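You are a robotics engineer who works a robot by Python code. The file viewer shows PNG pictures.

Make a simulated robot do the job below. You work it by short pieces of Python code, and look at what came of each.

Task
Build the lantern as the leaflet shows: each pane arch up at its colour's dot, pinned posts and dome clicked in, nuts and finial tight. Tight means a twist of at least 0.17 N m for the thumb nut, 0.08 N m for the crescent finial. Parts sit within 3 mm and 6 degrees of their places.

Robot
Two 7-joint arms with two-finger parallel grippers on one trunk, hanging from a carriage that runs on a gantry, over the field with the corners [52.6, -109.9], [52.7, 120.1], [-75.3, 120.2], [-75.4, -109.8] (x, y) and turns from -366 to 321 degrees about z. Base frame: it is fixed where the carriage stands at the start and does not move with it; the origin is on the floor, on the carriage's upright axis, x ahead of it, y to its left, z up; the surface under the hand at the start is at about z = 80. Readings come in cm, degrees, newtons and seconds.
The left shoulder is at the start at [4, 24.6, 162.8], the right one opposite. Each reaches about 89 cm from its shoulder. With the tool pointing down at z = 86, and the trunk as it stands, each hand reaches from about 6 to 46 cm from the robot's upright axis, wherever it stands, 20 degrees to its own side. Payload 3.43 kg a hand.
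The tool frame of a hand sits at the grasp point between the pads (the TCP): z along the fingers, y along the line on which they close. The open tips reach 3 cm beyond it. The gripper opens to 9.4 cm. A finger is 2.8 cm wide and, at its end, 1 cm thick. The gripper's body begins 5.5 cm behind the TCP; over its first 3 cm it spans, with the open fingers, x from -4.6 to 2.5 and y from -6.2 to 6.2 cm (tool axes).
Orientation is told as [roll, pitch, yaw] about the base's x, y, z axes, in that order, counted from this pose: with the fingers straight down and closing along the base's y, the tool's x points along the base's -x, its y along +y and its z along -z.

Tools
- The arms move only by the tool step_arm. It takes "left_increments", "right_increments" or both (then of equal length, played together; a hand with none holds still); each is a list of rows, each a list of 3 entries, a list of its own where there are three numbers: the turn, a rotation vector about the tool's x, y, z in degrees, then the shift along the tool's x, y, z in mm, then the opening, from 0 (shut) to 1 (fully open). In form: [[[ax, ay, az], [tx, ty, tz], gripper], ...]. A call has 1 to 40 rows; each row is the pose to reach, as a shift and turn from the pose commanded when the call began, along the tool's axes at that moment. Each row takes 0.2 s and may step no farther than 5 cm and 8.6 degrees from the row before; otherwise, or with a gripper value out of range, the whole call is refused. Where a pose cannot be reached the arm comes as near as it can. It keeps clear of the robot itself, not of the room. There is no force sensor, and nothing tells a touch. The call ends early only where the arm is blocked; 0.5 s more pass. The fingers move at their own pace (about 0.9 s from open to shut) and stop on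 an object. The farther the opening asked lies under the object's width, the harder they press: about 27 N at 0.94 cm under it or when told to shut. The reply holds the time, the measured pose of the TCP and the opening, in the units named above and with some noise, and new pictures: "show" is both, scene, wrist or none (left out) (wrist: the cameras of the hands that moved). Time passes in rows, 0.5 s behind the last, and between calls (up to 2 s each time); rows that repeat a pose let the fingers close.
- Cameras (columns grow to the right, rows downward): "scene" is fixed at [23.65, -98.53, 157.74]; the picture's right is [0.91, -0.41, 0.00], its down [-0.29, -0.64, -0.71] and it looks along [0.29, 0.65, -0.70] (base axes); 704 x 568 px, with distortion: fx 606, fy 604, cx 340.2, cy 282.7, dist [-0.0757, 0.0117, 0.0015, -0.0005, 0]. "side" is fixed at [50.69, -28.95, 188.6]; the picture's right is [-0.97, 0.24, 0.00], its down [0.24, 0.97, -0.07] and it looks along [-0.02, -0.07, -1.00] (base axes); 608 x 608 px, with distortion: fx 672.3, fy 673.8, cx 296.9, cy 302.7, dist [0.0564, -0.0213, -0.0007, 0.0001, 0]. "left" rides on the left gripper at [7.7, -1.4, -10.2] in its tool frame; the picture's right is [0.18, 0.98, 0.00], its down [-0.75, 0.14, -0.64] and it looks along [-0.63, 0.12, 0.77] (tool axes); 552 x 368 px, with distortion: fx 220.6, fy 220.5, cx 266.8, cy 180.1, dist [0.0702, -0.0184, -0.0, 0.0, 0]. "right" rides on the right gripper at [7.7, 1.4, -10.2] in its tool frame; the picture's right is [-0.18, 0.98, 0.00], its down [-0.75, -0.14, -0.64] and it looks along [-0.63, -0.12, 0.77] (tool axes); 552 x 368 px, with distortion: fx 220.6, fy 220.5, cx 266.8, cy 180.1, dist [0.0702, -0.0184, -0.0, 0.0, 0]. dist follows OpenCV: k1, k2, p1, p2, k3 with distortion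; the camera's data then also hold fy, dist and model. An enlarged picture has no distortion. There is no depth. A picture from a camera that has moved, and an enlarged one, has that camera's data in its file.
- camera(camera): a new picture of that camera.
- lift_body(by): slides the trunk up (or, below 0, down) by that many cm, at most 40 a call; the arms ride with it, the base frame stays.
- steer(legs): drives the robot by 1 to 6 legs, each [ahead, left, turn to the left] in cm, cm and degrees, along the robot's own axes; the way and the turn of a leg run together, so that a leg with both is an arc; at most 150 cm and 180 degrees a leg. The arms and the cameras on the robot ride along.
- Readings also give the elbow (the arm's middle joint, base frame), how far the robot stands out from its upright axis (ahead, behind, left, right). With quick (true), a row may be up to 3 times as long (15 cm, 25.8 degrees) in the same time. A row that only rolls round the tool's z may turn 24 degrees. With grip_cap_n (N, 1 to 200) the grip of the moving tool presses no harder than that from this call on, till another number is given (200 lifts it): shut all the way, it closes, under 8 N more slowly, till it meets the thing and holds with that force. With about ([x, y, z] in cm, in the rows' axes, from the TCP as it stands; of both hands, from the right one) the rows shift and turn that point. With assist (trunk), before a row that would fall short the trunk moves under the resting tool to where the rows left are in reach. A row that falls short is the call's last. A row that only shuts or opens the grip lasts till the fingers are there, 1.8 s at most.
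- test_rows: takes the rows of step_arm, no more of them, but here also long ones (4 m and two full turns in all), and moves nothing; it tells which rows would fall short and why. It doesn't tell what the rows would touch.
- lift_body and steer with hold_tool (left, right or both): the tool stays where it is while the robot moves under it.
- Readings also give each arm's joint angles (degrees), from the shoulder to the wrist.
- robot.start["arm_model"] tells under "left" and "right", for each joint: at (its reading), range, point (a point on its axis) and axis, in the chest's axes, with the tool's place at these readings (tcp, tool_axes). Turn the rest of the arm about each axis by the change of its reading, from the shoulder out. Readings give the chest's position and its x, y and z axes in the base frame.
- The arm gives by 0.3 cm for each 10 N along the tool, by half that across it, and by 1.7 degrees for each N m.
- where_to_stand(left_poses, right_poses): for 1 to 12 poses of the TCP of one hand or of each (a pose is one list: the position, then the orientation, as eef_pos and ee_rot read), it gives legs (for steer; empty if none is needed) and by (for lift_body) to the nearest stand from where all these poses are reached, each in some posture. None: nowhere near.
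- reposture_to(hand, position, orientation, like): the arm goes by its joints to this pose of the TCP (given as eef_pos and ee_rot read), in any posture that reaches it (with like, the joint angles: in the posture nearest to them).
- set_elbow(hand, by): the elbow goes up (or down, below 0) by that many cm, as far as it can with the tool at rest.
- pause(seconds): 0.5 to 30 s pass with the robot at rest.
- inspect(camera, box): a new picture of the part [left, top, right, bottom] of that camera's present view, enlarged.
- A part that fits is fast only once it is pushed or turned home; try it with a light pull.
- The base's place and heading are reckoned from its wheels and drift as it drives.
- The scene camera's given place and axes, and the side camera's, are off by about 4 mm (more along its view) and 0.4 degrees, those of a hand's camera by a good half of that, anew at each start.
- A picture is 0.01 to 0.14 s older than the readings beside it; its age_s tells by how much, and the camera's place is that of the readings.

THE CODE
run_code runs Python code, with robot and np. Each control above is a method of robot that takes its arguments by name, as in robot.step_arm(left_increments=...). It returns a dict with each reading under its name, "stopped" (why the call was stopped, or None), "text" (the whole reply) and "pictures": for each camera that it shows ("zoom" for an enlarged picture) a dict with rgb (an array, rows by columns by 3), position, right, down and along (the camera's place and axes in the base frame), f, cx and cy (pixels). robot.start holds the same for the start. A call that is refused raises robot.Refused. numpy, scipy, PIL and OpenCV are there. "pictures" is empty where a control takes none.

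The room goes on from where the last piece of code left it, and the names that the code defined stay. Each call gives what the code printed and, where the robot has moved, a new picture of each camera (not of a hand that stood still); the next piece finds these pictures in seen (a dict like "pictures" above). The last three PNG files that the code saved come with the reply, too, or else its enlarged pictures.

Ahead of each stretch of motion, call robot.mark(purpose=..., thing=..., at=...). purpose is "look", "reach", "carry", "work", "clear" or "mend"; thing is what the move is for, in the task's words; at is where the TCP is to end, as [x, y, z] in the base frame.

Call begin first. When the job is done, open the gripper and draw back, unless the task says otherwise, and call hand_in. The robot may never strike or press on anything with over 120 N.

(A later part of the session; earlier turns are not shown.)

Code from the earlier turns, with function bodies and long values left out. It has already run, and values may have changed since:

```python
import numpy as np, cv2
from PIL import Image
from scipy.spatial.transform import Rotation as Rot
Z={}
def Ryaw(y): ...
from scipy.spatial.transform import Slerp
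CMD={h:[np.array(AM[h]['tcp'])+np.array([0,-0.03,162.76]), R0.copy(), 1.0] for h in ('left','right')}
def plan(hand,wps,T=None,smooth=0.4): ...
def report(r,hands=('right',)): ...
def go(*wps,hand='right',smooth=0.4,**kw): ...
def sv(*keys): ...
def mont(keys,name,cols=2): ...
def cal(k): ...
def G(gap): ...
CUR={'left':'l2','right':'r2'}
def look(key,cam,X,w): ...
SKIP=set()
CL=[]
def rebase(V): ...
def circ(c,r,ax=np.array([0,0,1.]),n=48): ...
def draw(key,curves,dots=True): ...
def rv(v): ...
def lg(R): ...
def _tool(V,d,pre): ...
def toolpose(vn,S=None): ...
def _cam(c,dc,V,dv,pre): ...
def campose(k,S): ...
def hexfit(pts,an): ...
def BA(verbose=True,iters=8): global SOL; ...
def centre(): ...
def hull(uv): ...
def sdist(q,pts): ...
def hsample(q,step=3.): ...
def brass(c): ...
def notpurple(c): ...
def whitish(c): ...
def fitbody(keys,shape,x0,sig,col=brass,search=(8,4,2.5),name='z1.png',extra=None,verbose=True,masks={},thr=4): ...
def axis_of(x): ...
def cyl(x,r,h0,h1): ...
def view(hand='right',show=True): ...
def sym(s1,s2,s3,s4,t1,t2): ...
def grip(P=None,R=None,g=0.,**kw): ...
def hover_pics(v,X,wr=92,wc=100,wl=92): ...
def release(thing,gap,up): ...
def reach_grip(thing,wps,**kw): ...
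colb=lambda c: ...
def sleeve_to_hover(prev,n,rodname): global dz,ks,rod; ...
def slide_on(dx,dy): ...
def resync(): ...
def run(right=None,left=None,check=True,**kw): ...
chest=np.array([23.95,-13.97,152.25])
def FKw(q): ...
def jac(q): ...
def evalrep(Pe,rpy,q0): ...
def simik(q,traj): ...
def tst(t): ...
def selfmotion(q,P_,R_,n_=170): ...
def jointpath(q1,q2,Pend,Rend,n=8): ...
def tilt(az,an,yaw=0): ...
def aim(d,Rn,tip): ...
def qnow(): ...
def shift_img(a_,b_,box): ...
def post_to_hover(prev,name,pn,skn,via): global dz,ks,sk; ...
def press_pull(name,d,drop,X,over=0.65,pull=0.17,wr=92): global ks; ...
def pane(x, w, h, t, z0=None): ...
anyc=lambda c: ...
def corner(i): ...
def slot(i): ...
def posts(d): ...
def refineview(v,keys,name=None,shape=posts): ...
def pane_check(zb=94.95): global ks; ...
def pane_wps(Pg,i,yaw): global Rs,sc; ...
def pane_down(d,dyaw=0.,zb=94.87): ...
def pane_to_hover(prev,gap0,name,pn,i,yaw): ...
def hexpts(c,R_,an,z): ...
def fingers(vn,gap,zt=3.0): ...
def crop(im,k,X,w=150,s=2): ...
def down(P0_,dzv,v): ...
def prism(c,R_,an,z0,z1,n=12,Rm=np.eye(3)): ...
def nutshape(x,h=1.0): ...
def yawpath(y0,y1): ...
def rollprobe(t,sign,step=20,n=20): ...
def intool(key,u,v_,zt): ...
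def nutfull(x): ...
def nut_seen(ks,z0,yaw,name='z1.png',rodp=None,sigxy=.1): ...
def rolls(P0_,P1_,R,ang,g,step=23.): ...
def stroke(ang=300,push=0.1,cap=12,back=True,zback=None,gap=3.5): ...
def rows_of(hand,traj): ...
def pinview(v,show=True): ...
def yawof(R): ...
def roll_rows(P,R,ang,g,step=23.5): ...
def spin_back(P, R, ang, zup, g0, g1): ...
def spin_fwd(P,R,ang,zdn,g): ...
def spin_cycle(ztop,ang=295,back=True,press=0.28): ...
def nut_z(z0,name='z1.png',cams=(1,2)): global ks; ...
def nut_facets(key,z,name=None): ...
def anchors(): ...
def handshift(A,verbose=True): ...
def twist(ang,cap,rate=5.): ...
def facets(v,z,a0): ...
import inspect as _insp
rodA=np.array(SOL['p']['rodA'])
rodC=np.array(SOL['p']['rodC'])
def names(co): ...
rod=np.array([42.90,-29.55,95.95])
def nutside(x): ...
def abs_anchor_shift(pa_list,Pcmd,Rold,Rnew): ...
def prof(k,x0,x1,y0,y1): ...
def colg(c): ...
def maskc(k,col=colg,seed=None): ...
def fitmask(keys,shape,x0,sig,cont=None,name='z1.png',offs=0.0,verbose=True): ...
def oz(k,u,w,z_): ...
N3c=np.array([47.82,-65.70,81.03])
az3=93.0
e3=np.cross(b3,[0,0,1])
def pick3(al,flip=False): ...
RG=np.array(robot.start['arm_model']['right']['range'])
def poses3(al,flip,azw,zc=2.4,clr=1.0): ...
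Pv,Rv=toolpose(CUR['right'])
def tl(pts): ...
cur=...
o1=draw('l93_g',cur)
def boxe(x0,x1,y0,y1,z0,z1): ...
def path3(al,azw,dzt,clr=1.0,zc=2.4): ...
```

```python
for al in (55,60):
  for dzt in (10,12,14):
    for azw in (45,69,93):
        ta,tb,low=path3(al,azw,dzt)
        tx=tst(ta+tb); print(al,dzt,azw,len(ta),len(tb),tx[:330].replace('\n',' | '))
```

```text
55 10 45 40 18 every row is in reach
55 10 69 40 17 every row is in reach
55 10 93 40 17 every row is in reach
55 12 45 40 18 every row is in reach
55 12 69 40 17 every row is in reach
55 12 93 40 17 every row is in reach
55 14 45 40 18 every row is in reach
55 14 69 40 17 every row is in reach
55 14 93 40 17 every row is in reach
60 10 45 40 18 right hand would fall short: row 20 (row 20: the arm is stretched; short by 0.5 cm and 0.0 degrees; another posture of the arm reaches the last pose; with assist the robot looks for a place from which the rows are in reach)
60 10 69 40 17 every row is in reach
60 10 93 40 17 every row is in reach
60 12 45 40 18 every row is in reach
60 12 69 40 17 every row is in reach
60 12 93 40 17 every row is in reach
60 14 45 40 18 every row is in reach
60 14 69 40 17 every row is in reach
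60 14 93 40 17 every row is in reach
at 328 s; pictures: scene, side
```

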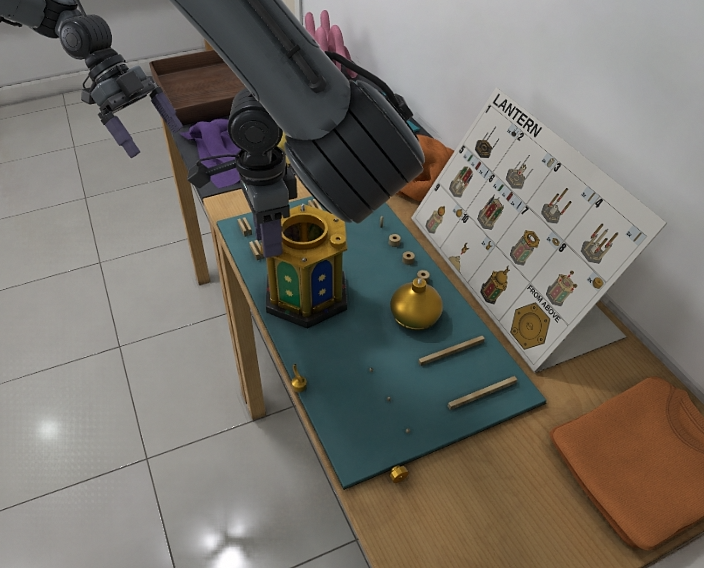

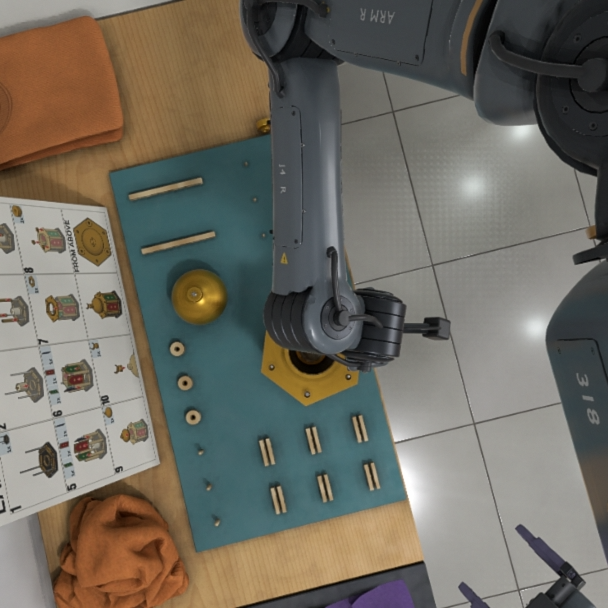

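```python
Pp,Rp,Pq,Rq,nt3,low=poses3(60,0,69,zc=2.4,clr=0.96); print(Pp,nt3,low)
Pc,Rc,_=CMD['right']; up=np.array([0,0,12.])
w=[dict(P=Pc+[0,0,3],v=10),dict(P=[44,-40,103],R=Ryaw(90),g=G(4.0)),dict(P=[46,-54,102],R=rv(e3*18)@Ryaw(190)),dict(P=Pp+up+[0,-0.3,2],R=Rp)]
ta=plan('right',w)
sv_=list(CMD['right']); CMD['right']=list(ta[-1])
tb=plan('right',[dict(P=Pp+up,v=4)])+[]
CMD['right']=list(tb[-1])
tb+=plan('right',[dict(P=[49,-45,104],R=Slerp([0,1],Rot.from_matrix([Rp,Rq]))(0.5).as_matrix()),dict(P=Pq+[0,0,4],R=Rq),dict(P=Pq,v=6)])
CMD['right']=sv_
print(len(ta),tst(ta+tb))
robot.mark(purpose='reach',thing='thumb nut 3',at=Pp.round(2).tolist())
r=run(right=ta)
print(r['right_elbow'],r['left_eef_pos'])
```

```text
[ 47.912 -67.457  82.782] [-0.638  0.     2.4  ] 1.5385640646055103
39 every row is in reach
t=336.6 right pos [ 47.9  -67.57  96.72] rot [0.1, 60.0, -86.8] gap 3.98 | meas-cmd [-0.01  0.19 -0.06] [ 0.   -0.05  0.11] | q [33.2, 61.6, -113.2, 39.2, 10.7, 85.7, -154.7] chest [23.97, -14.09, 152.19] stopped None
[37.34, -66.85, 136.07] [31.82, 5.12, 100.21]
at 337 s; pictures: scene, right, side
```

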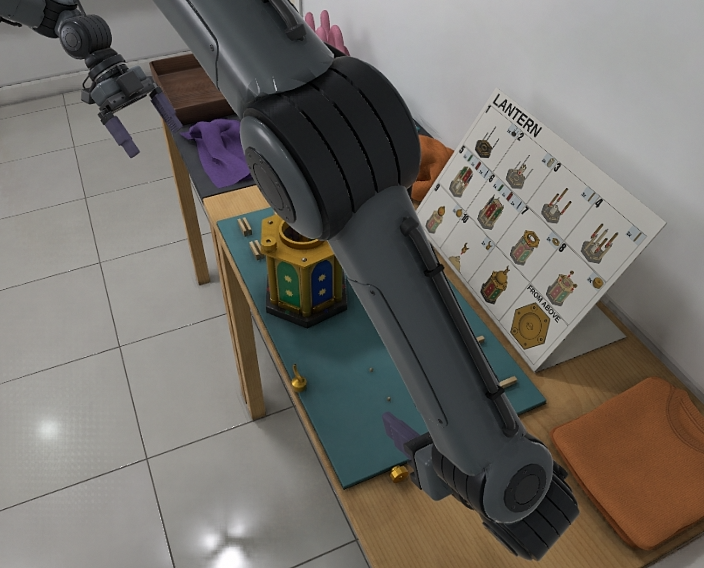

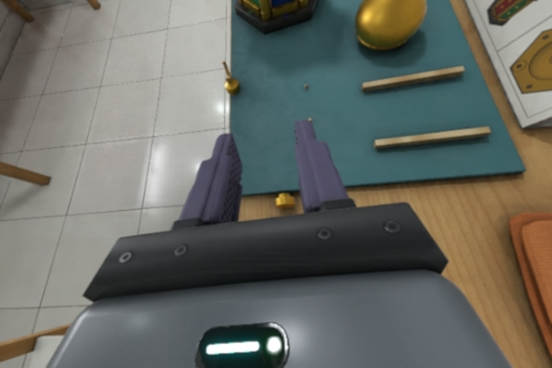

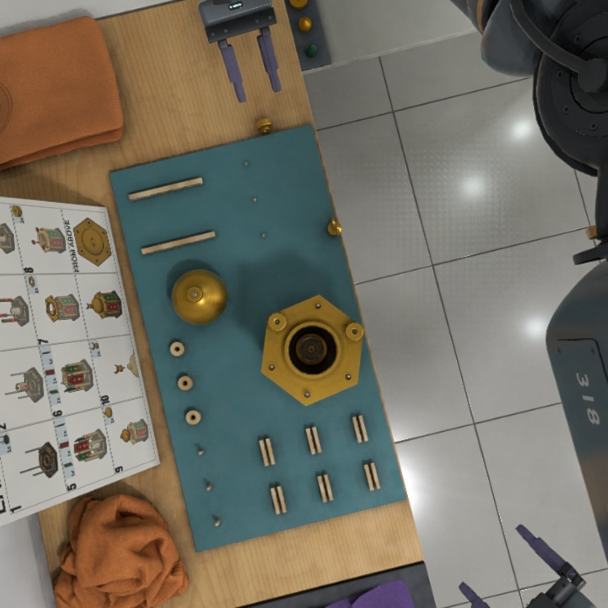

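```python
v=view()
look('s94_top','side',[49.05,-28.5,95],125); look('s94_do','side',[64.2,-40.6,86],100); look('s94_fi','side',[40.1,-45.5,83],100); look('c94_fi','scene',[40.1,-45.5,83],110)
look(v+'_fi','right',[40.1,-45.5,83],92); look(v+'_n3','right',N3c,92); look(v+'_do','right',[64.2,-40.6,85],120)
print(chest, r['chest position'])
zc0=r['chest position'][2]
r=robot.lift_body(by=-12)
print(r['text'])
dzt=np.array([0,0,-12.]); CMD['right'][0]=CMD['right'][0]+dzt; CMD['left'][0]=CMD['left'][0]+dzt; chest=np.array(chest)+dzt
report(r,['right','left'])
v=view()
look(v+'_a','right',N3c,92); look('s95_a','side',N3c,100); look('c95_a','scene',N3c,110)
cur=nutside(np.r_[N3c,93,0,15])
Image.fromarray(np.hstack([np.pad(draw(k,cur),((0,608-Z[k]['rgb'].shape[0]),(0,0),(0,0))) for k in (v+'_a','s95_a','c95_a')])).save('z1.png')
```

```text
r94 read-cmd [-0.01  0.15 -0.06] [ 0.05 -0.02  0.07]
[ 23.95 -13.97 152.25] [23.97, -14.09, 152.19]
time_s: 338.6
left_eef_pos: [31.92, 5.15, 88.05]
left_ee_rot: [0.0, -39.9, -59.7]
left_finger_gap: 9.38
left_joint angles: [-62.4, 0.8, 20.3, 122.0, -60.3, -21.3, -22.1]
left_elbow: [-0.89, 12.05, 122.17]
right_eef_pos: [48.03, -67.67, 84.79]
right_ee_rot: [0.1, 60.0, -86.8]
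right_finger_gap: 3.98
right_joint angles: [33.1, 61.5, -113.0, 39.0, 10.0, 85.8, -155.2]
right_elbow: [37.47, -66.73, 124.24]
trunk travel left (down, up): [-55.6, 22.5]
robot x, y, heading: [23.95, -13.6, -0.0]
stands out: [30.0, 32.1, 40.9, 76.2]
chest position: [23.84, -13.96, 140.3]
chest axes: [[1.0, 0.0038, 0.0001], [-0.0038, 1.0, 0.0001], [-0.0001, -0.0001, 1.0]]
t=338.6 right pos [ 48.03 -67.67  84.79] rot [0.1, 60.0, -86.8] gap 3.98 | meas-cmd [0.12 0.09 0.01] [ 0.   -0.05  0.11] | q [33.1, 61.5, -113.0, 39.0, 10.0, 85.8, -155.2] chest [23.84, -13.96, 140.3] stopped None
t=338.6 left pos [31.92  5.15 88.05] rot [0.0, -39.9, -59.7] gap 9.38 | meas-cmd [ 0.04 -0.01  0.05] [0.09 0.05 0.08] | q [-62.4, 0.8, 20.3, 122.0, -60.3, -21.3, -22.1] chest [23.84, -13.96, 140.3] stopped None
r95 read-cmd [0.1  0.04 0.07] [0.05 0.02 0.09]
at 339 s; pictures: scene, right, left, side, z1.png
```

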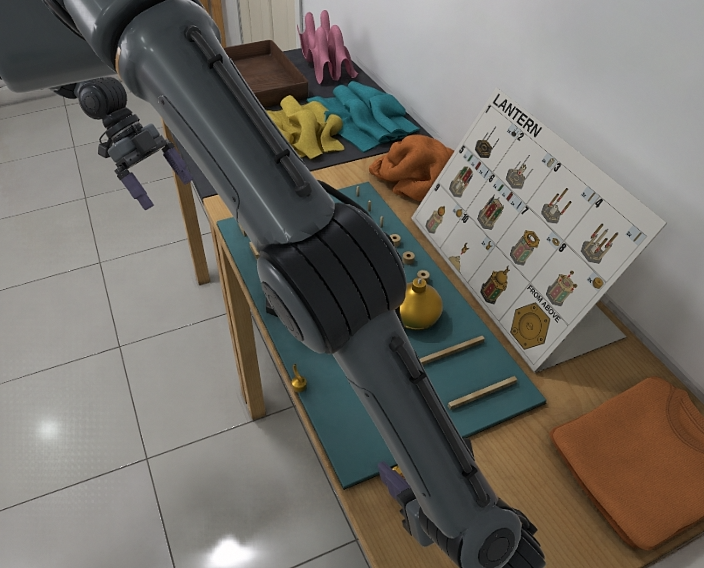

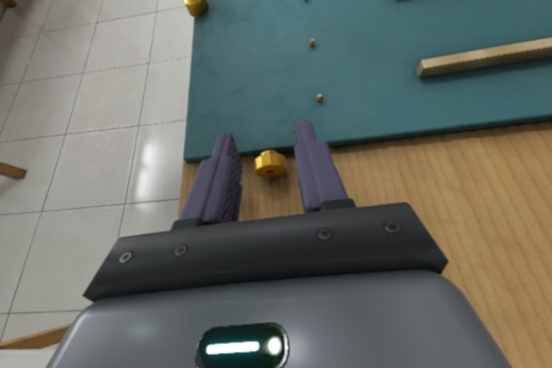

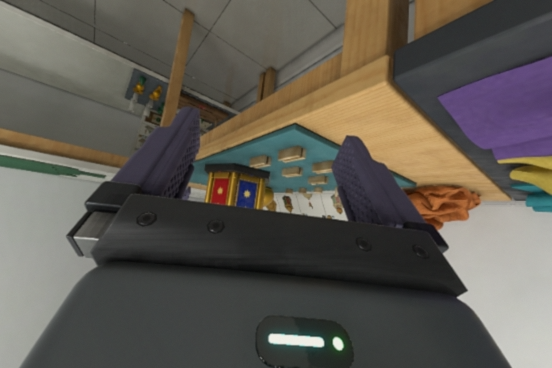

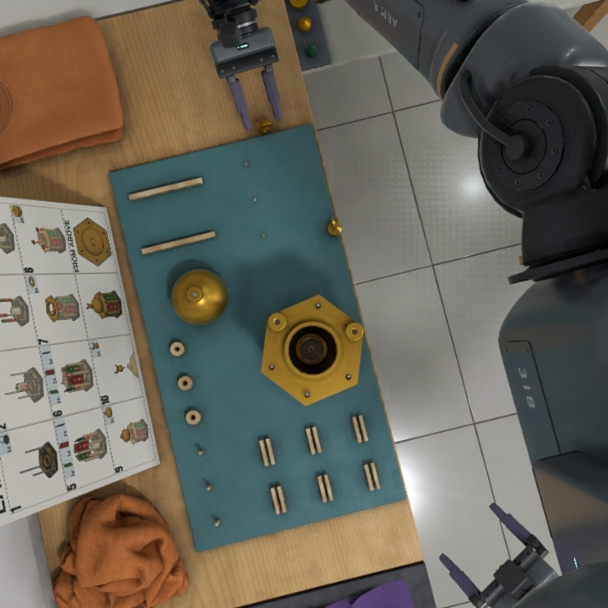

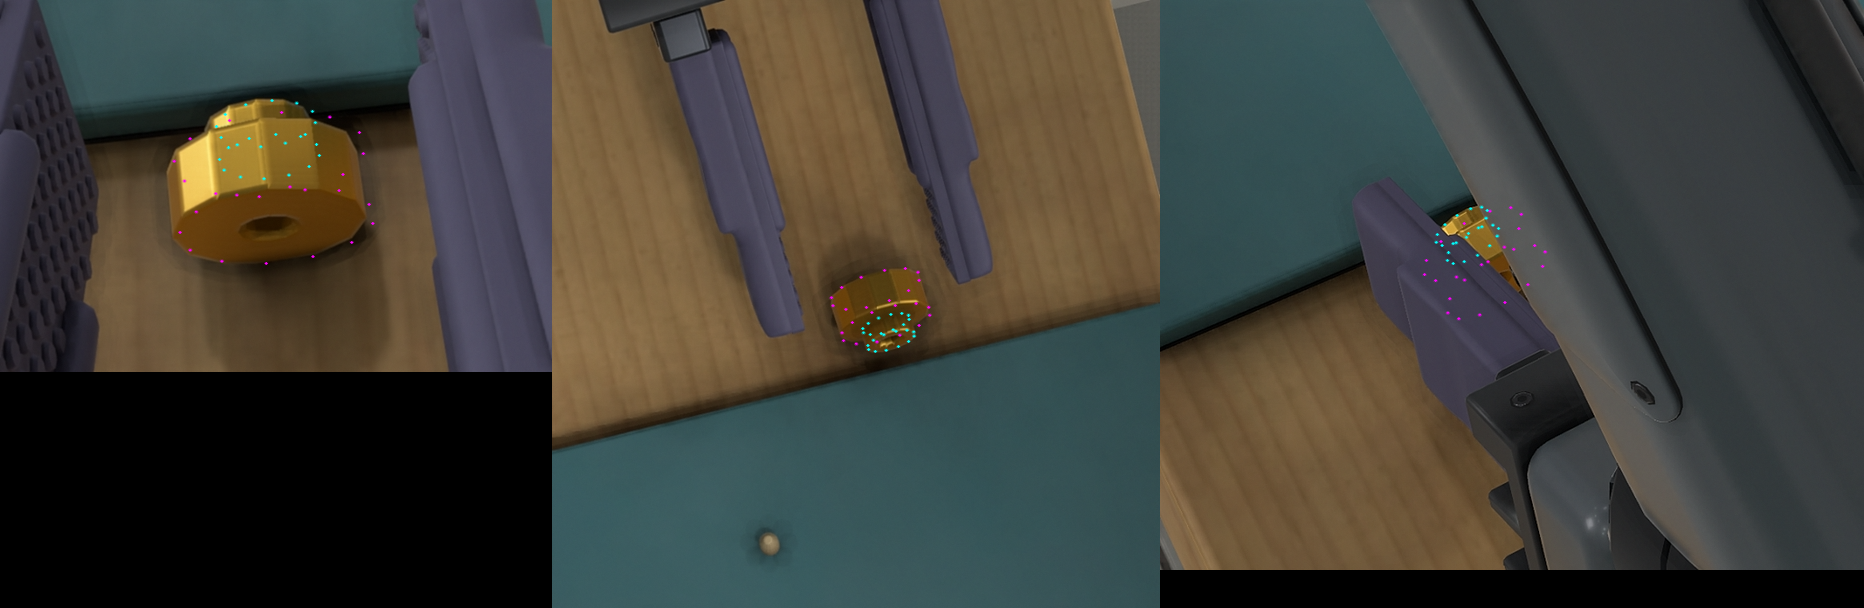

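```python
for a0 in (0,15):
    xh=fitmask([v+'_a'],nutside,[*N3c,93,0,a0],[.3,.3,.1,10,1,5],name='z1.png' if a0==0 else 'z2.png')
    Pv,Rv=toolpose(v); print('in tool',(Rv.T@(xh[:3]-Pv)).round(2),'move',(xh[:3]-Pv-Rv@nt3).round(2), Pv.round(2), CMD['right'][0].round(2))
xh2=fitmask([v+'_a','r94_n3'],nutside,[*N3c,93,0,0],[.3,.3,.3,10,1,5],name=None)
```

```text
fit [ 47.74 -65.75  81.05  91.1    1.61  12.63] offs [] med 2.18
in tool [-2.27 -0.11  3.61] move [-0.13  0.23 -2.02] [ 47.96 -67.74  84.82] [ 47.91 -67.76  84.78]
fit [ 47.67 -65.59  80.7   91.65  -0.2   22.82] offs [] med 1.93
in tool [-2.49 -0.17  3.93] move [-0.19  0.39 -2.37] [ 47.96 -67.74  84.82] [ 47.91 -67.76  84.78]
fit [ 47.73 -65.67  80.96  91.64  -1.07  12.81] offs [] med 1.87
at 339 s; pictures: z1.png, z2.png
```

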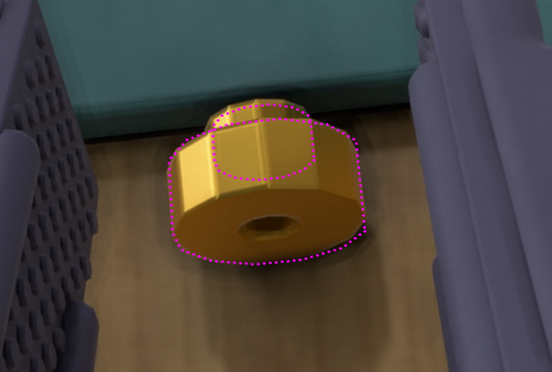

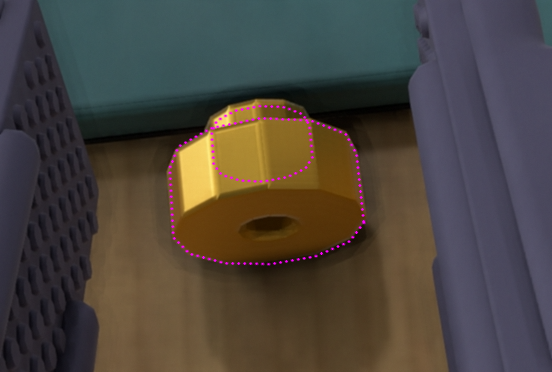

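```python
Pg=CMD['right'][0]+np.array([-0.14,0.24,-1.96])
r=reach_grip('thumb nut 3',[dict(P=Pg+[0,0,0.8],v=5),dict(P=Pg,v=3)],grip_cap_n=20)
v=view()
look(v+'_a','right',N3c,92); look('s96_a','side',N3c,100); look('c96_a','scene',N3c,110)
cur=nutside(np.r_[N3c,93,0,0])
Image.fromarray(np.hstack([np.pad(draw(k,cur),((0,608-Z[k]['rgb'].shape[0]),(0,0),(0,0))) for k in (v+'_a','s96_a','c96_a')])).save('z1.png')
```

```text
t=340.9 right pos [ 47.83 -67.38  82.91] rot [0.0, 60.0, -87.0] gap 2.26 | meas-cmd [0.06 0.14 0.09] [-0.  0.  0.] | q [28.3, 56.0, -108.4, 29.9, 8.8, 89.0, -156.4] chest [23.83, -13.97, 140.3] stopped None
r96 read-cmd [0.1  0.13 0.08] [ 0.06  0.08 -0.03]
at 341 s; pictures: scene, right, side, z1.png
```

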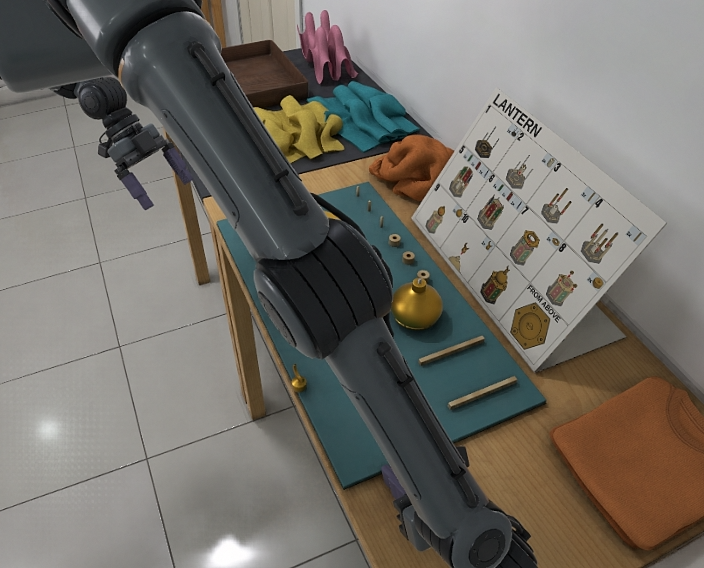

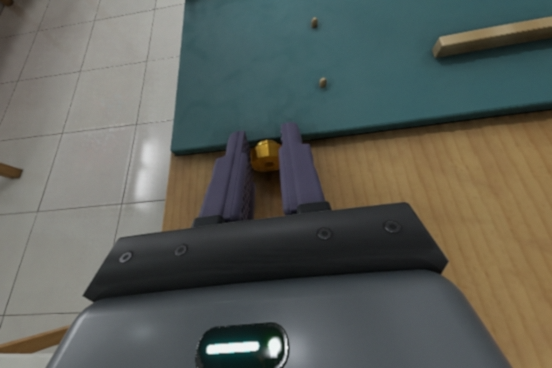

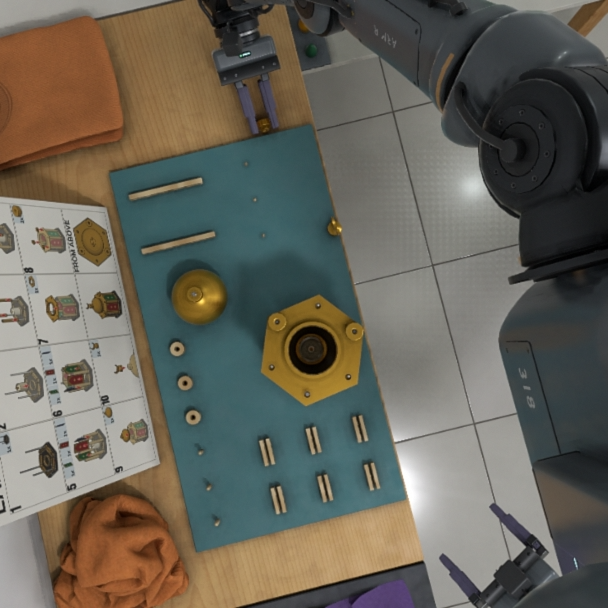

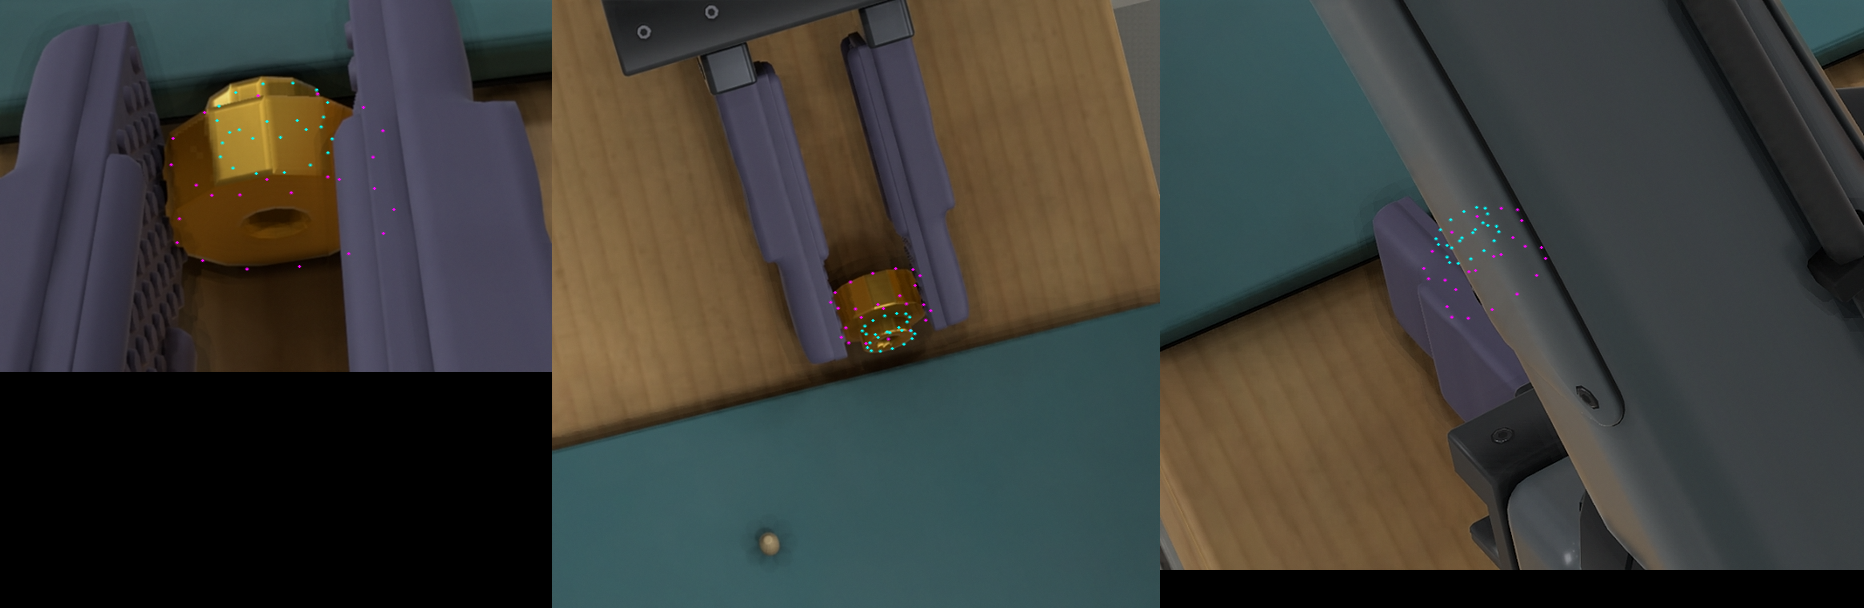

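```python
robot.mark(purpose='carry',thing='thumb nut 3',at=Pq.round(2).tolist())
r=robot.lift_body(by=12)
dzt=np.array([0,0,12.]); CMD['right'][0]=CMD['right'][0]+dzt; CMD['left'][0]=CMD['left'][0]+dzt; chest=np.array(chest)+dzt
report(r,['right','left'])
v=view()
Pv,Rv=toolpose(v); Xn=Pv+Rv@nt3
look(v+'_a','right',Xn,92); look('s97_a','side',Xn,100); look('c97_a','scene',Xn,110)
xh=fitbody([v+'_a','s97_a','c97_a'],nutside,[*Xn,93,0,0],[.2,.2,.2,3,3,5],col=colg,search=(12,6,3))
print('in tool',(Rv.T@(xh[:3]-Pv)).round(2))
```

```text
t=342.9 right pos [ 47.87 -67.31  94.73] rot [0.0, 60.0, -87.0] gap 2.26 | meas-cmd [ 0.1   0.21 -0.09] [-0.  0.  0.] | q [27.5, 56.1, -108.1, 29.8, 13.4, 89.0, -152.4] chest [24.01, -13.97, 152.24] stopped None
t=342.9 left pos [31.83  5.12 99.98] rot [0.0, -39.9, -59.7] gap 9.38 | meas-cmd [-0.05 -0.04 -0.02] [0.09 0.05 0.08] | q [-62.5, 0.8, 20.3, 122.1, -60.3, -21.3, -22.0] chest [24.01, -13.97, 152.24] stopped None
r97 read-cmd [ 0.02  0.09 -0.08] [ 0.03  0.1  -0.01]
fit [ 47.718 -65.653  92.908  93.133   0.649   3.913] delta [ 0.029  0.062 -0.124  0.133  0.649  3.913] inl {'r97_a': 72, 's97_a': 28, 'c97_a': 7}
in tool [-0.72  0.03  2.51]
at 343 s; pictures: scene, right, left, side, z1.png
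```

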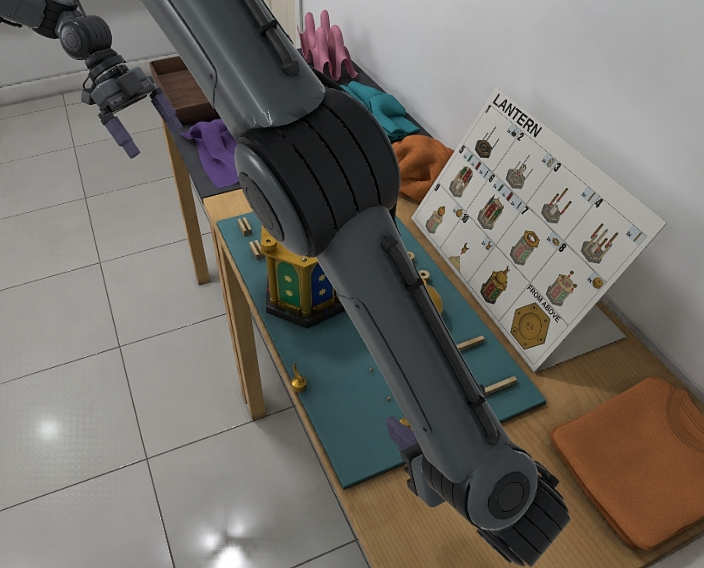

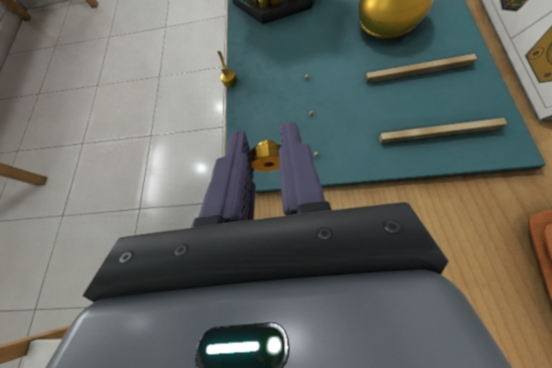

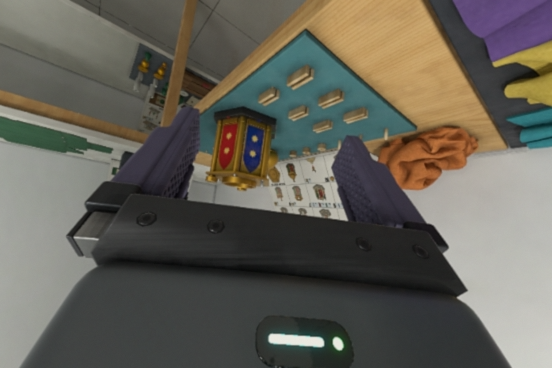

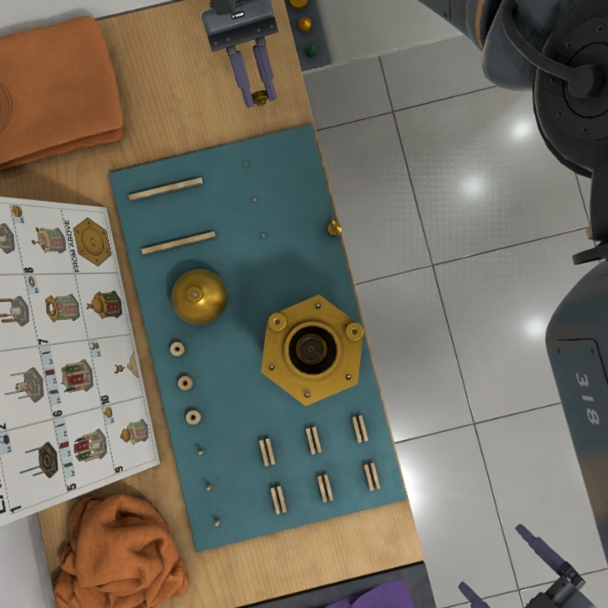

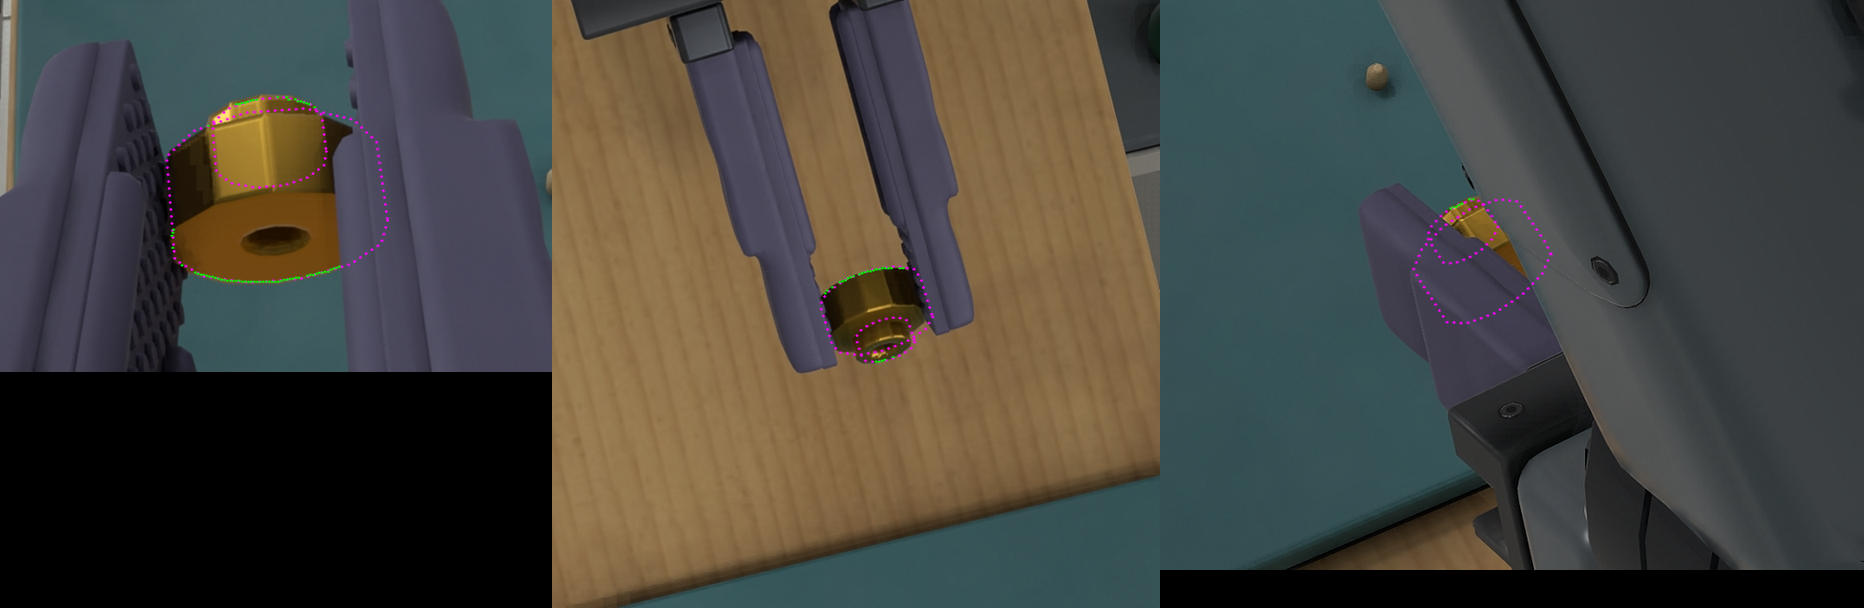

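```python
look('l97_b','left',rod+[0,0,-1],30)
nt3=np.array([-0.70,0.0,2.48])
rod=rodC.copy()
Pq=np.r_[rod[:2],97.45]-Rq@nt3
Rc=CMD['right'][1]
tb=plan('right',[dict(P=[48.6,-48,103],R=Slerp([0,1],Rot.from_matrix([Rc,Rq]))(0.4).as_matrix()),dict(P=Pq+[0,-0.5,3.2],R=Rq),dict(P=Pq,v=5)])
print(len(tb),Pq,tst(tb))
robot.mark(purpose='carry',thing='thumb nut 3',at=Pq.round(2).tolist())
r=run(right=tb); print(r['right_elbow'],r['left_eef_pos'])
v=view()
ks=hover_pics(v,rod+[0,0,0.9],wr=92,wc=70,wl=60)
x=fitbody(ks,nutfull,[*rod[:2],97.95,9,0,0],[.2,.2,.2,10,3,3],col=colb,extra=[circ(rod,0.2),circ(rod-[0,0,0.6],0.3)])
Pv,Rv=toolpose(v); print('nut in tool',Rv.T@(x[:3]-[0,0,0.5]-Pv),'rod - nut',rod[:2]-x[:2])
look('s98_a','side',rod+[0,0,1],100); sv('s98_a')
```

```text
17 [ 51.881 -21.082  99.248] every row is in reach
t=347.0 right pos [ 51.85 -20.94  99.24] rot [0.1, -30.0, -110.9] gap 2.26 | meas-cmd [-0.03  0.14 -0.01] [-0.03 -0.08  0.15] | q [74.5, -11.3, -133.0, 83.3, -75.3, 3.6, -60.7] chest [24.04, -13.96, 152.19] stopped None
[59.07, -29.43, 141.34] [31.85, 5.14, 100.03]
r98 read-cmd [ 0.03  0.11 -0.05] [ 0.01 -0.16  0.09]
fit [ 51.293 -22.722  97.953   2.5     0.983   0.318] delta [ 0.073  0.083  0.003 -6.5    0.983  0.318] inl {'r98_a': 94, 'l98_a': 0, 'c98_a': 66}
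nut in tool [-0.673  0.036  2.433] rod - nut [-0.073 -0.083]
at 347 s; pictures: scene, right, side, z1.png
```

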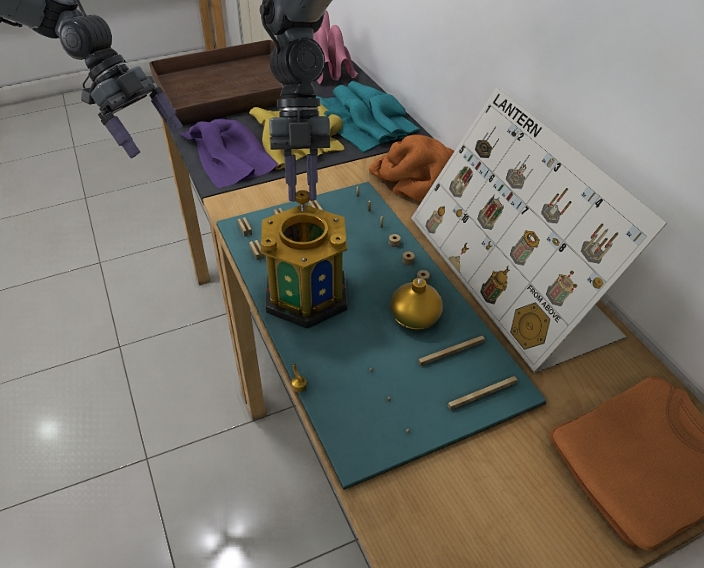

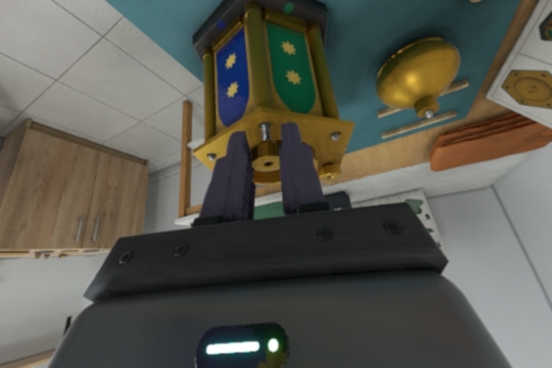

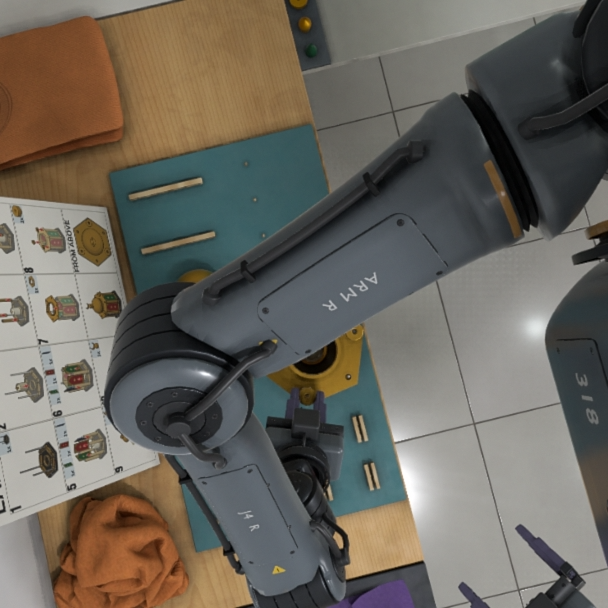

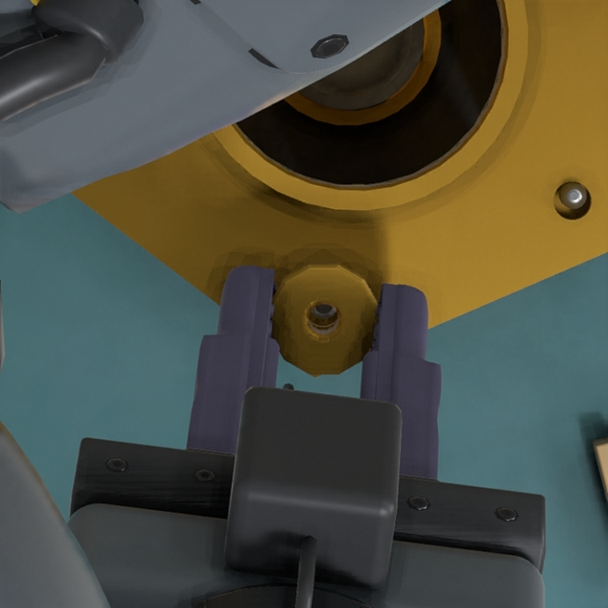

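```python
look('s98_b','side',rod+[0,0,1],40)
x=fitbody([ks[0],ks[2],'s98_a'],nutfull,[*rod[:2],97.95,9,0,0],[.2,.2,.2,10,3,3],col=colb,extra=[circ(rod,0.2),circ(rod-[0,0,0.6],0.3)])
print('rod - nut',rod[:2]-x[:2])
a_=draw('s98_b',[circ(rod,0.2),circ(x[:3],0.33),circ(x[:3]-[0,0,1.5],0.33)]); b_=draw(ks[1],[circ(rod,0.2),circ(rodA+[0,0,0.3],1.25),circ(x[:3],1.25),circ([49.07,-28.5,95.95],3.9)])
Image.fromarray(np.hstack([a_,np.pad(b_,((0,608-b_.shape[0]),(0,0),(0,0)))])).save('z2.png')
print(shift_img('l90_b','l97_b',[280,20,550,150]))
```

```text
fit [ 51.296 -22.713  97.955   5.804   0.67    0.061] delta [ 0.076  0.093  0.005 -3.196  0.67   0.061] inl {'r98_a': 98, 'c98_a': 62, 's98_a': 26}
rod - nut [-0.076 -0.093]
[1.6  6.43]
at 347 s; pictures: z1.png, z2.png
```

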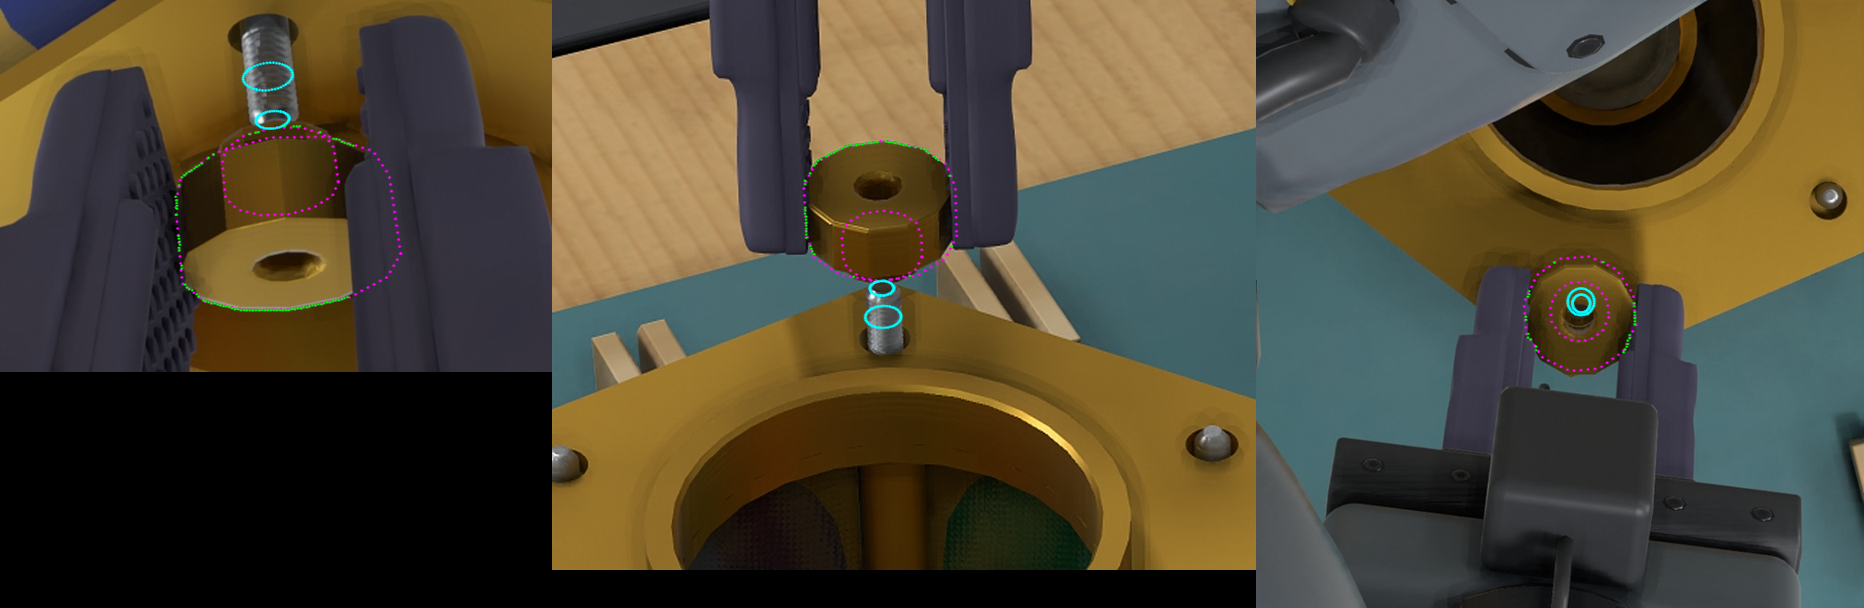

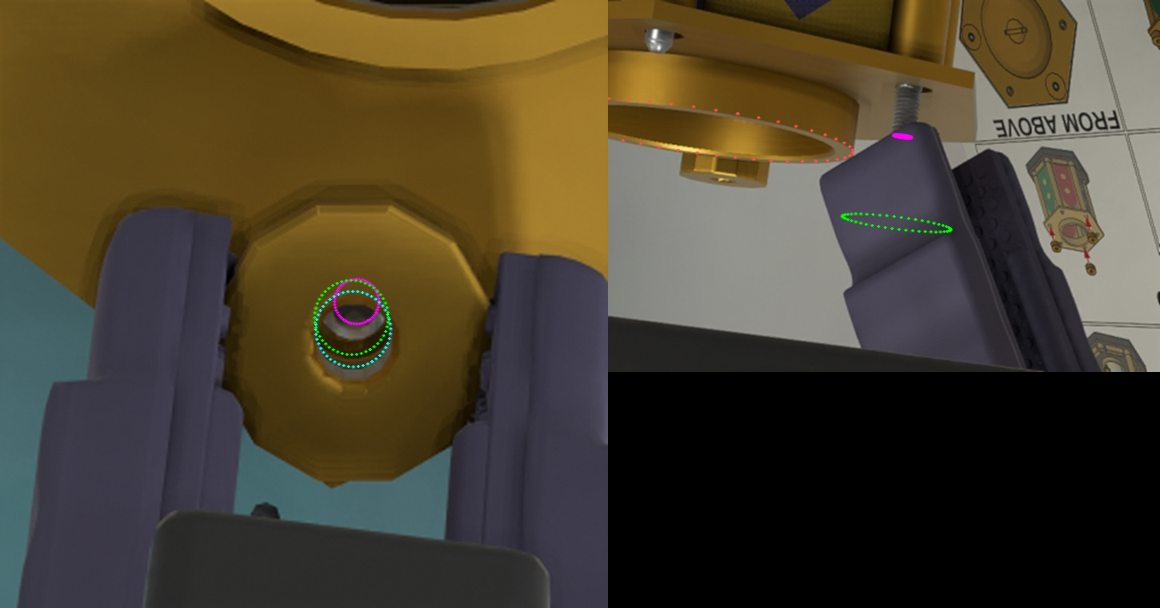

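```python
P=CMD['right'][0]; dxy=np.array([-0.08,-0.15,0])
robot.mark(purpose='carry',thing='thumb nut 3',at=(P+dxy-[0,0,0.9]).round(2).tolist())
r=go(dict(P=P+dxy+[0,0,-0.2],t=0.3),dict(P=P+dxy+[0,0,-0.9],v=1.5))
v=view(); SKIP.add(CL[-1][0])
ks=hover_pics(v,rod+[0,0,0.4],wr=92,wc=70,wl=60); look('s99_b','side',rod+[0,0,1],40)
mont([ks[0],ks[1],ks[2],'s99_b'],'z1.png')
```

```text
t=348.5 right pos [ 51.81 -21.15  98.36] rot [0.1, -30.0, -110.9] gap 2.26 | meas-cmd [0.01 0.08 0.01] [-0.03 -0.08  0.15] | q [73.5, -11.5, -133.8, 82.1, -74.7, 3.2, -61.3] chest [24.04, -13.95, 152.19] stopped None
r99 read-cmd [-0.03  0.09  0.05] [ 0.03 -0.11  0.09]
z1.png tile 704 608
at 349 s; pictures: scene, right, side, z1.png
```

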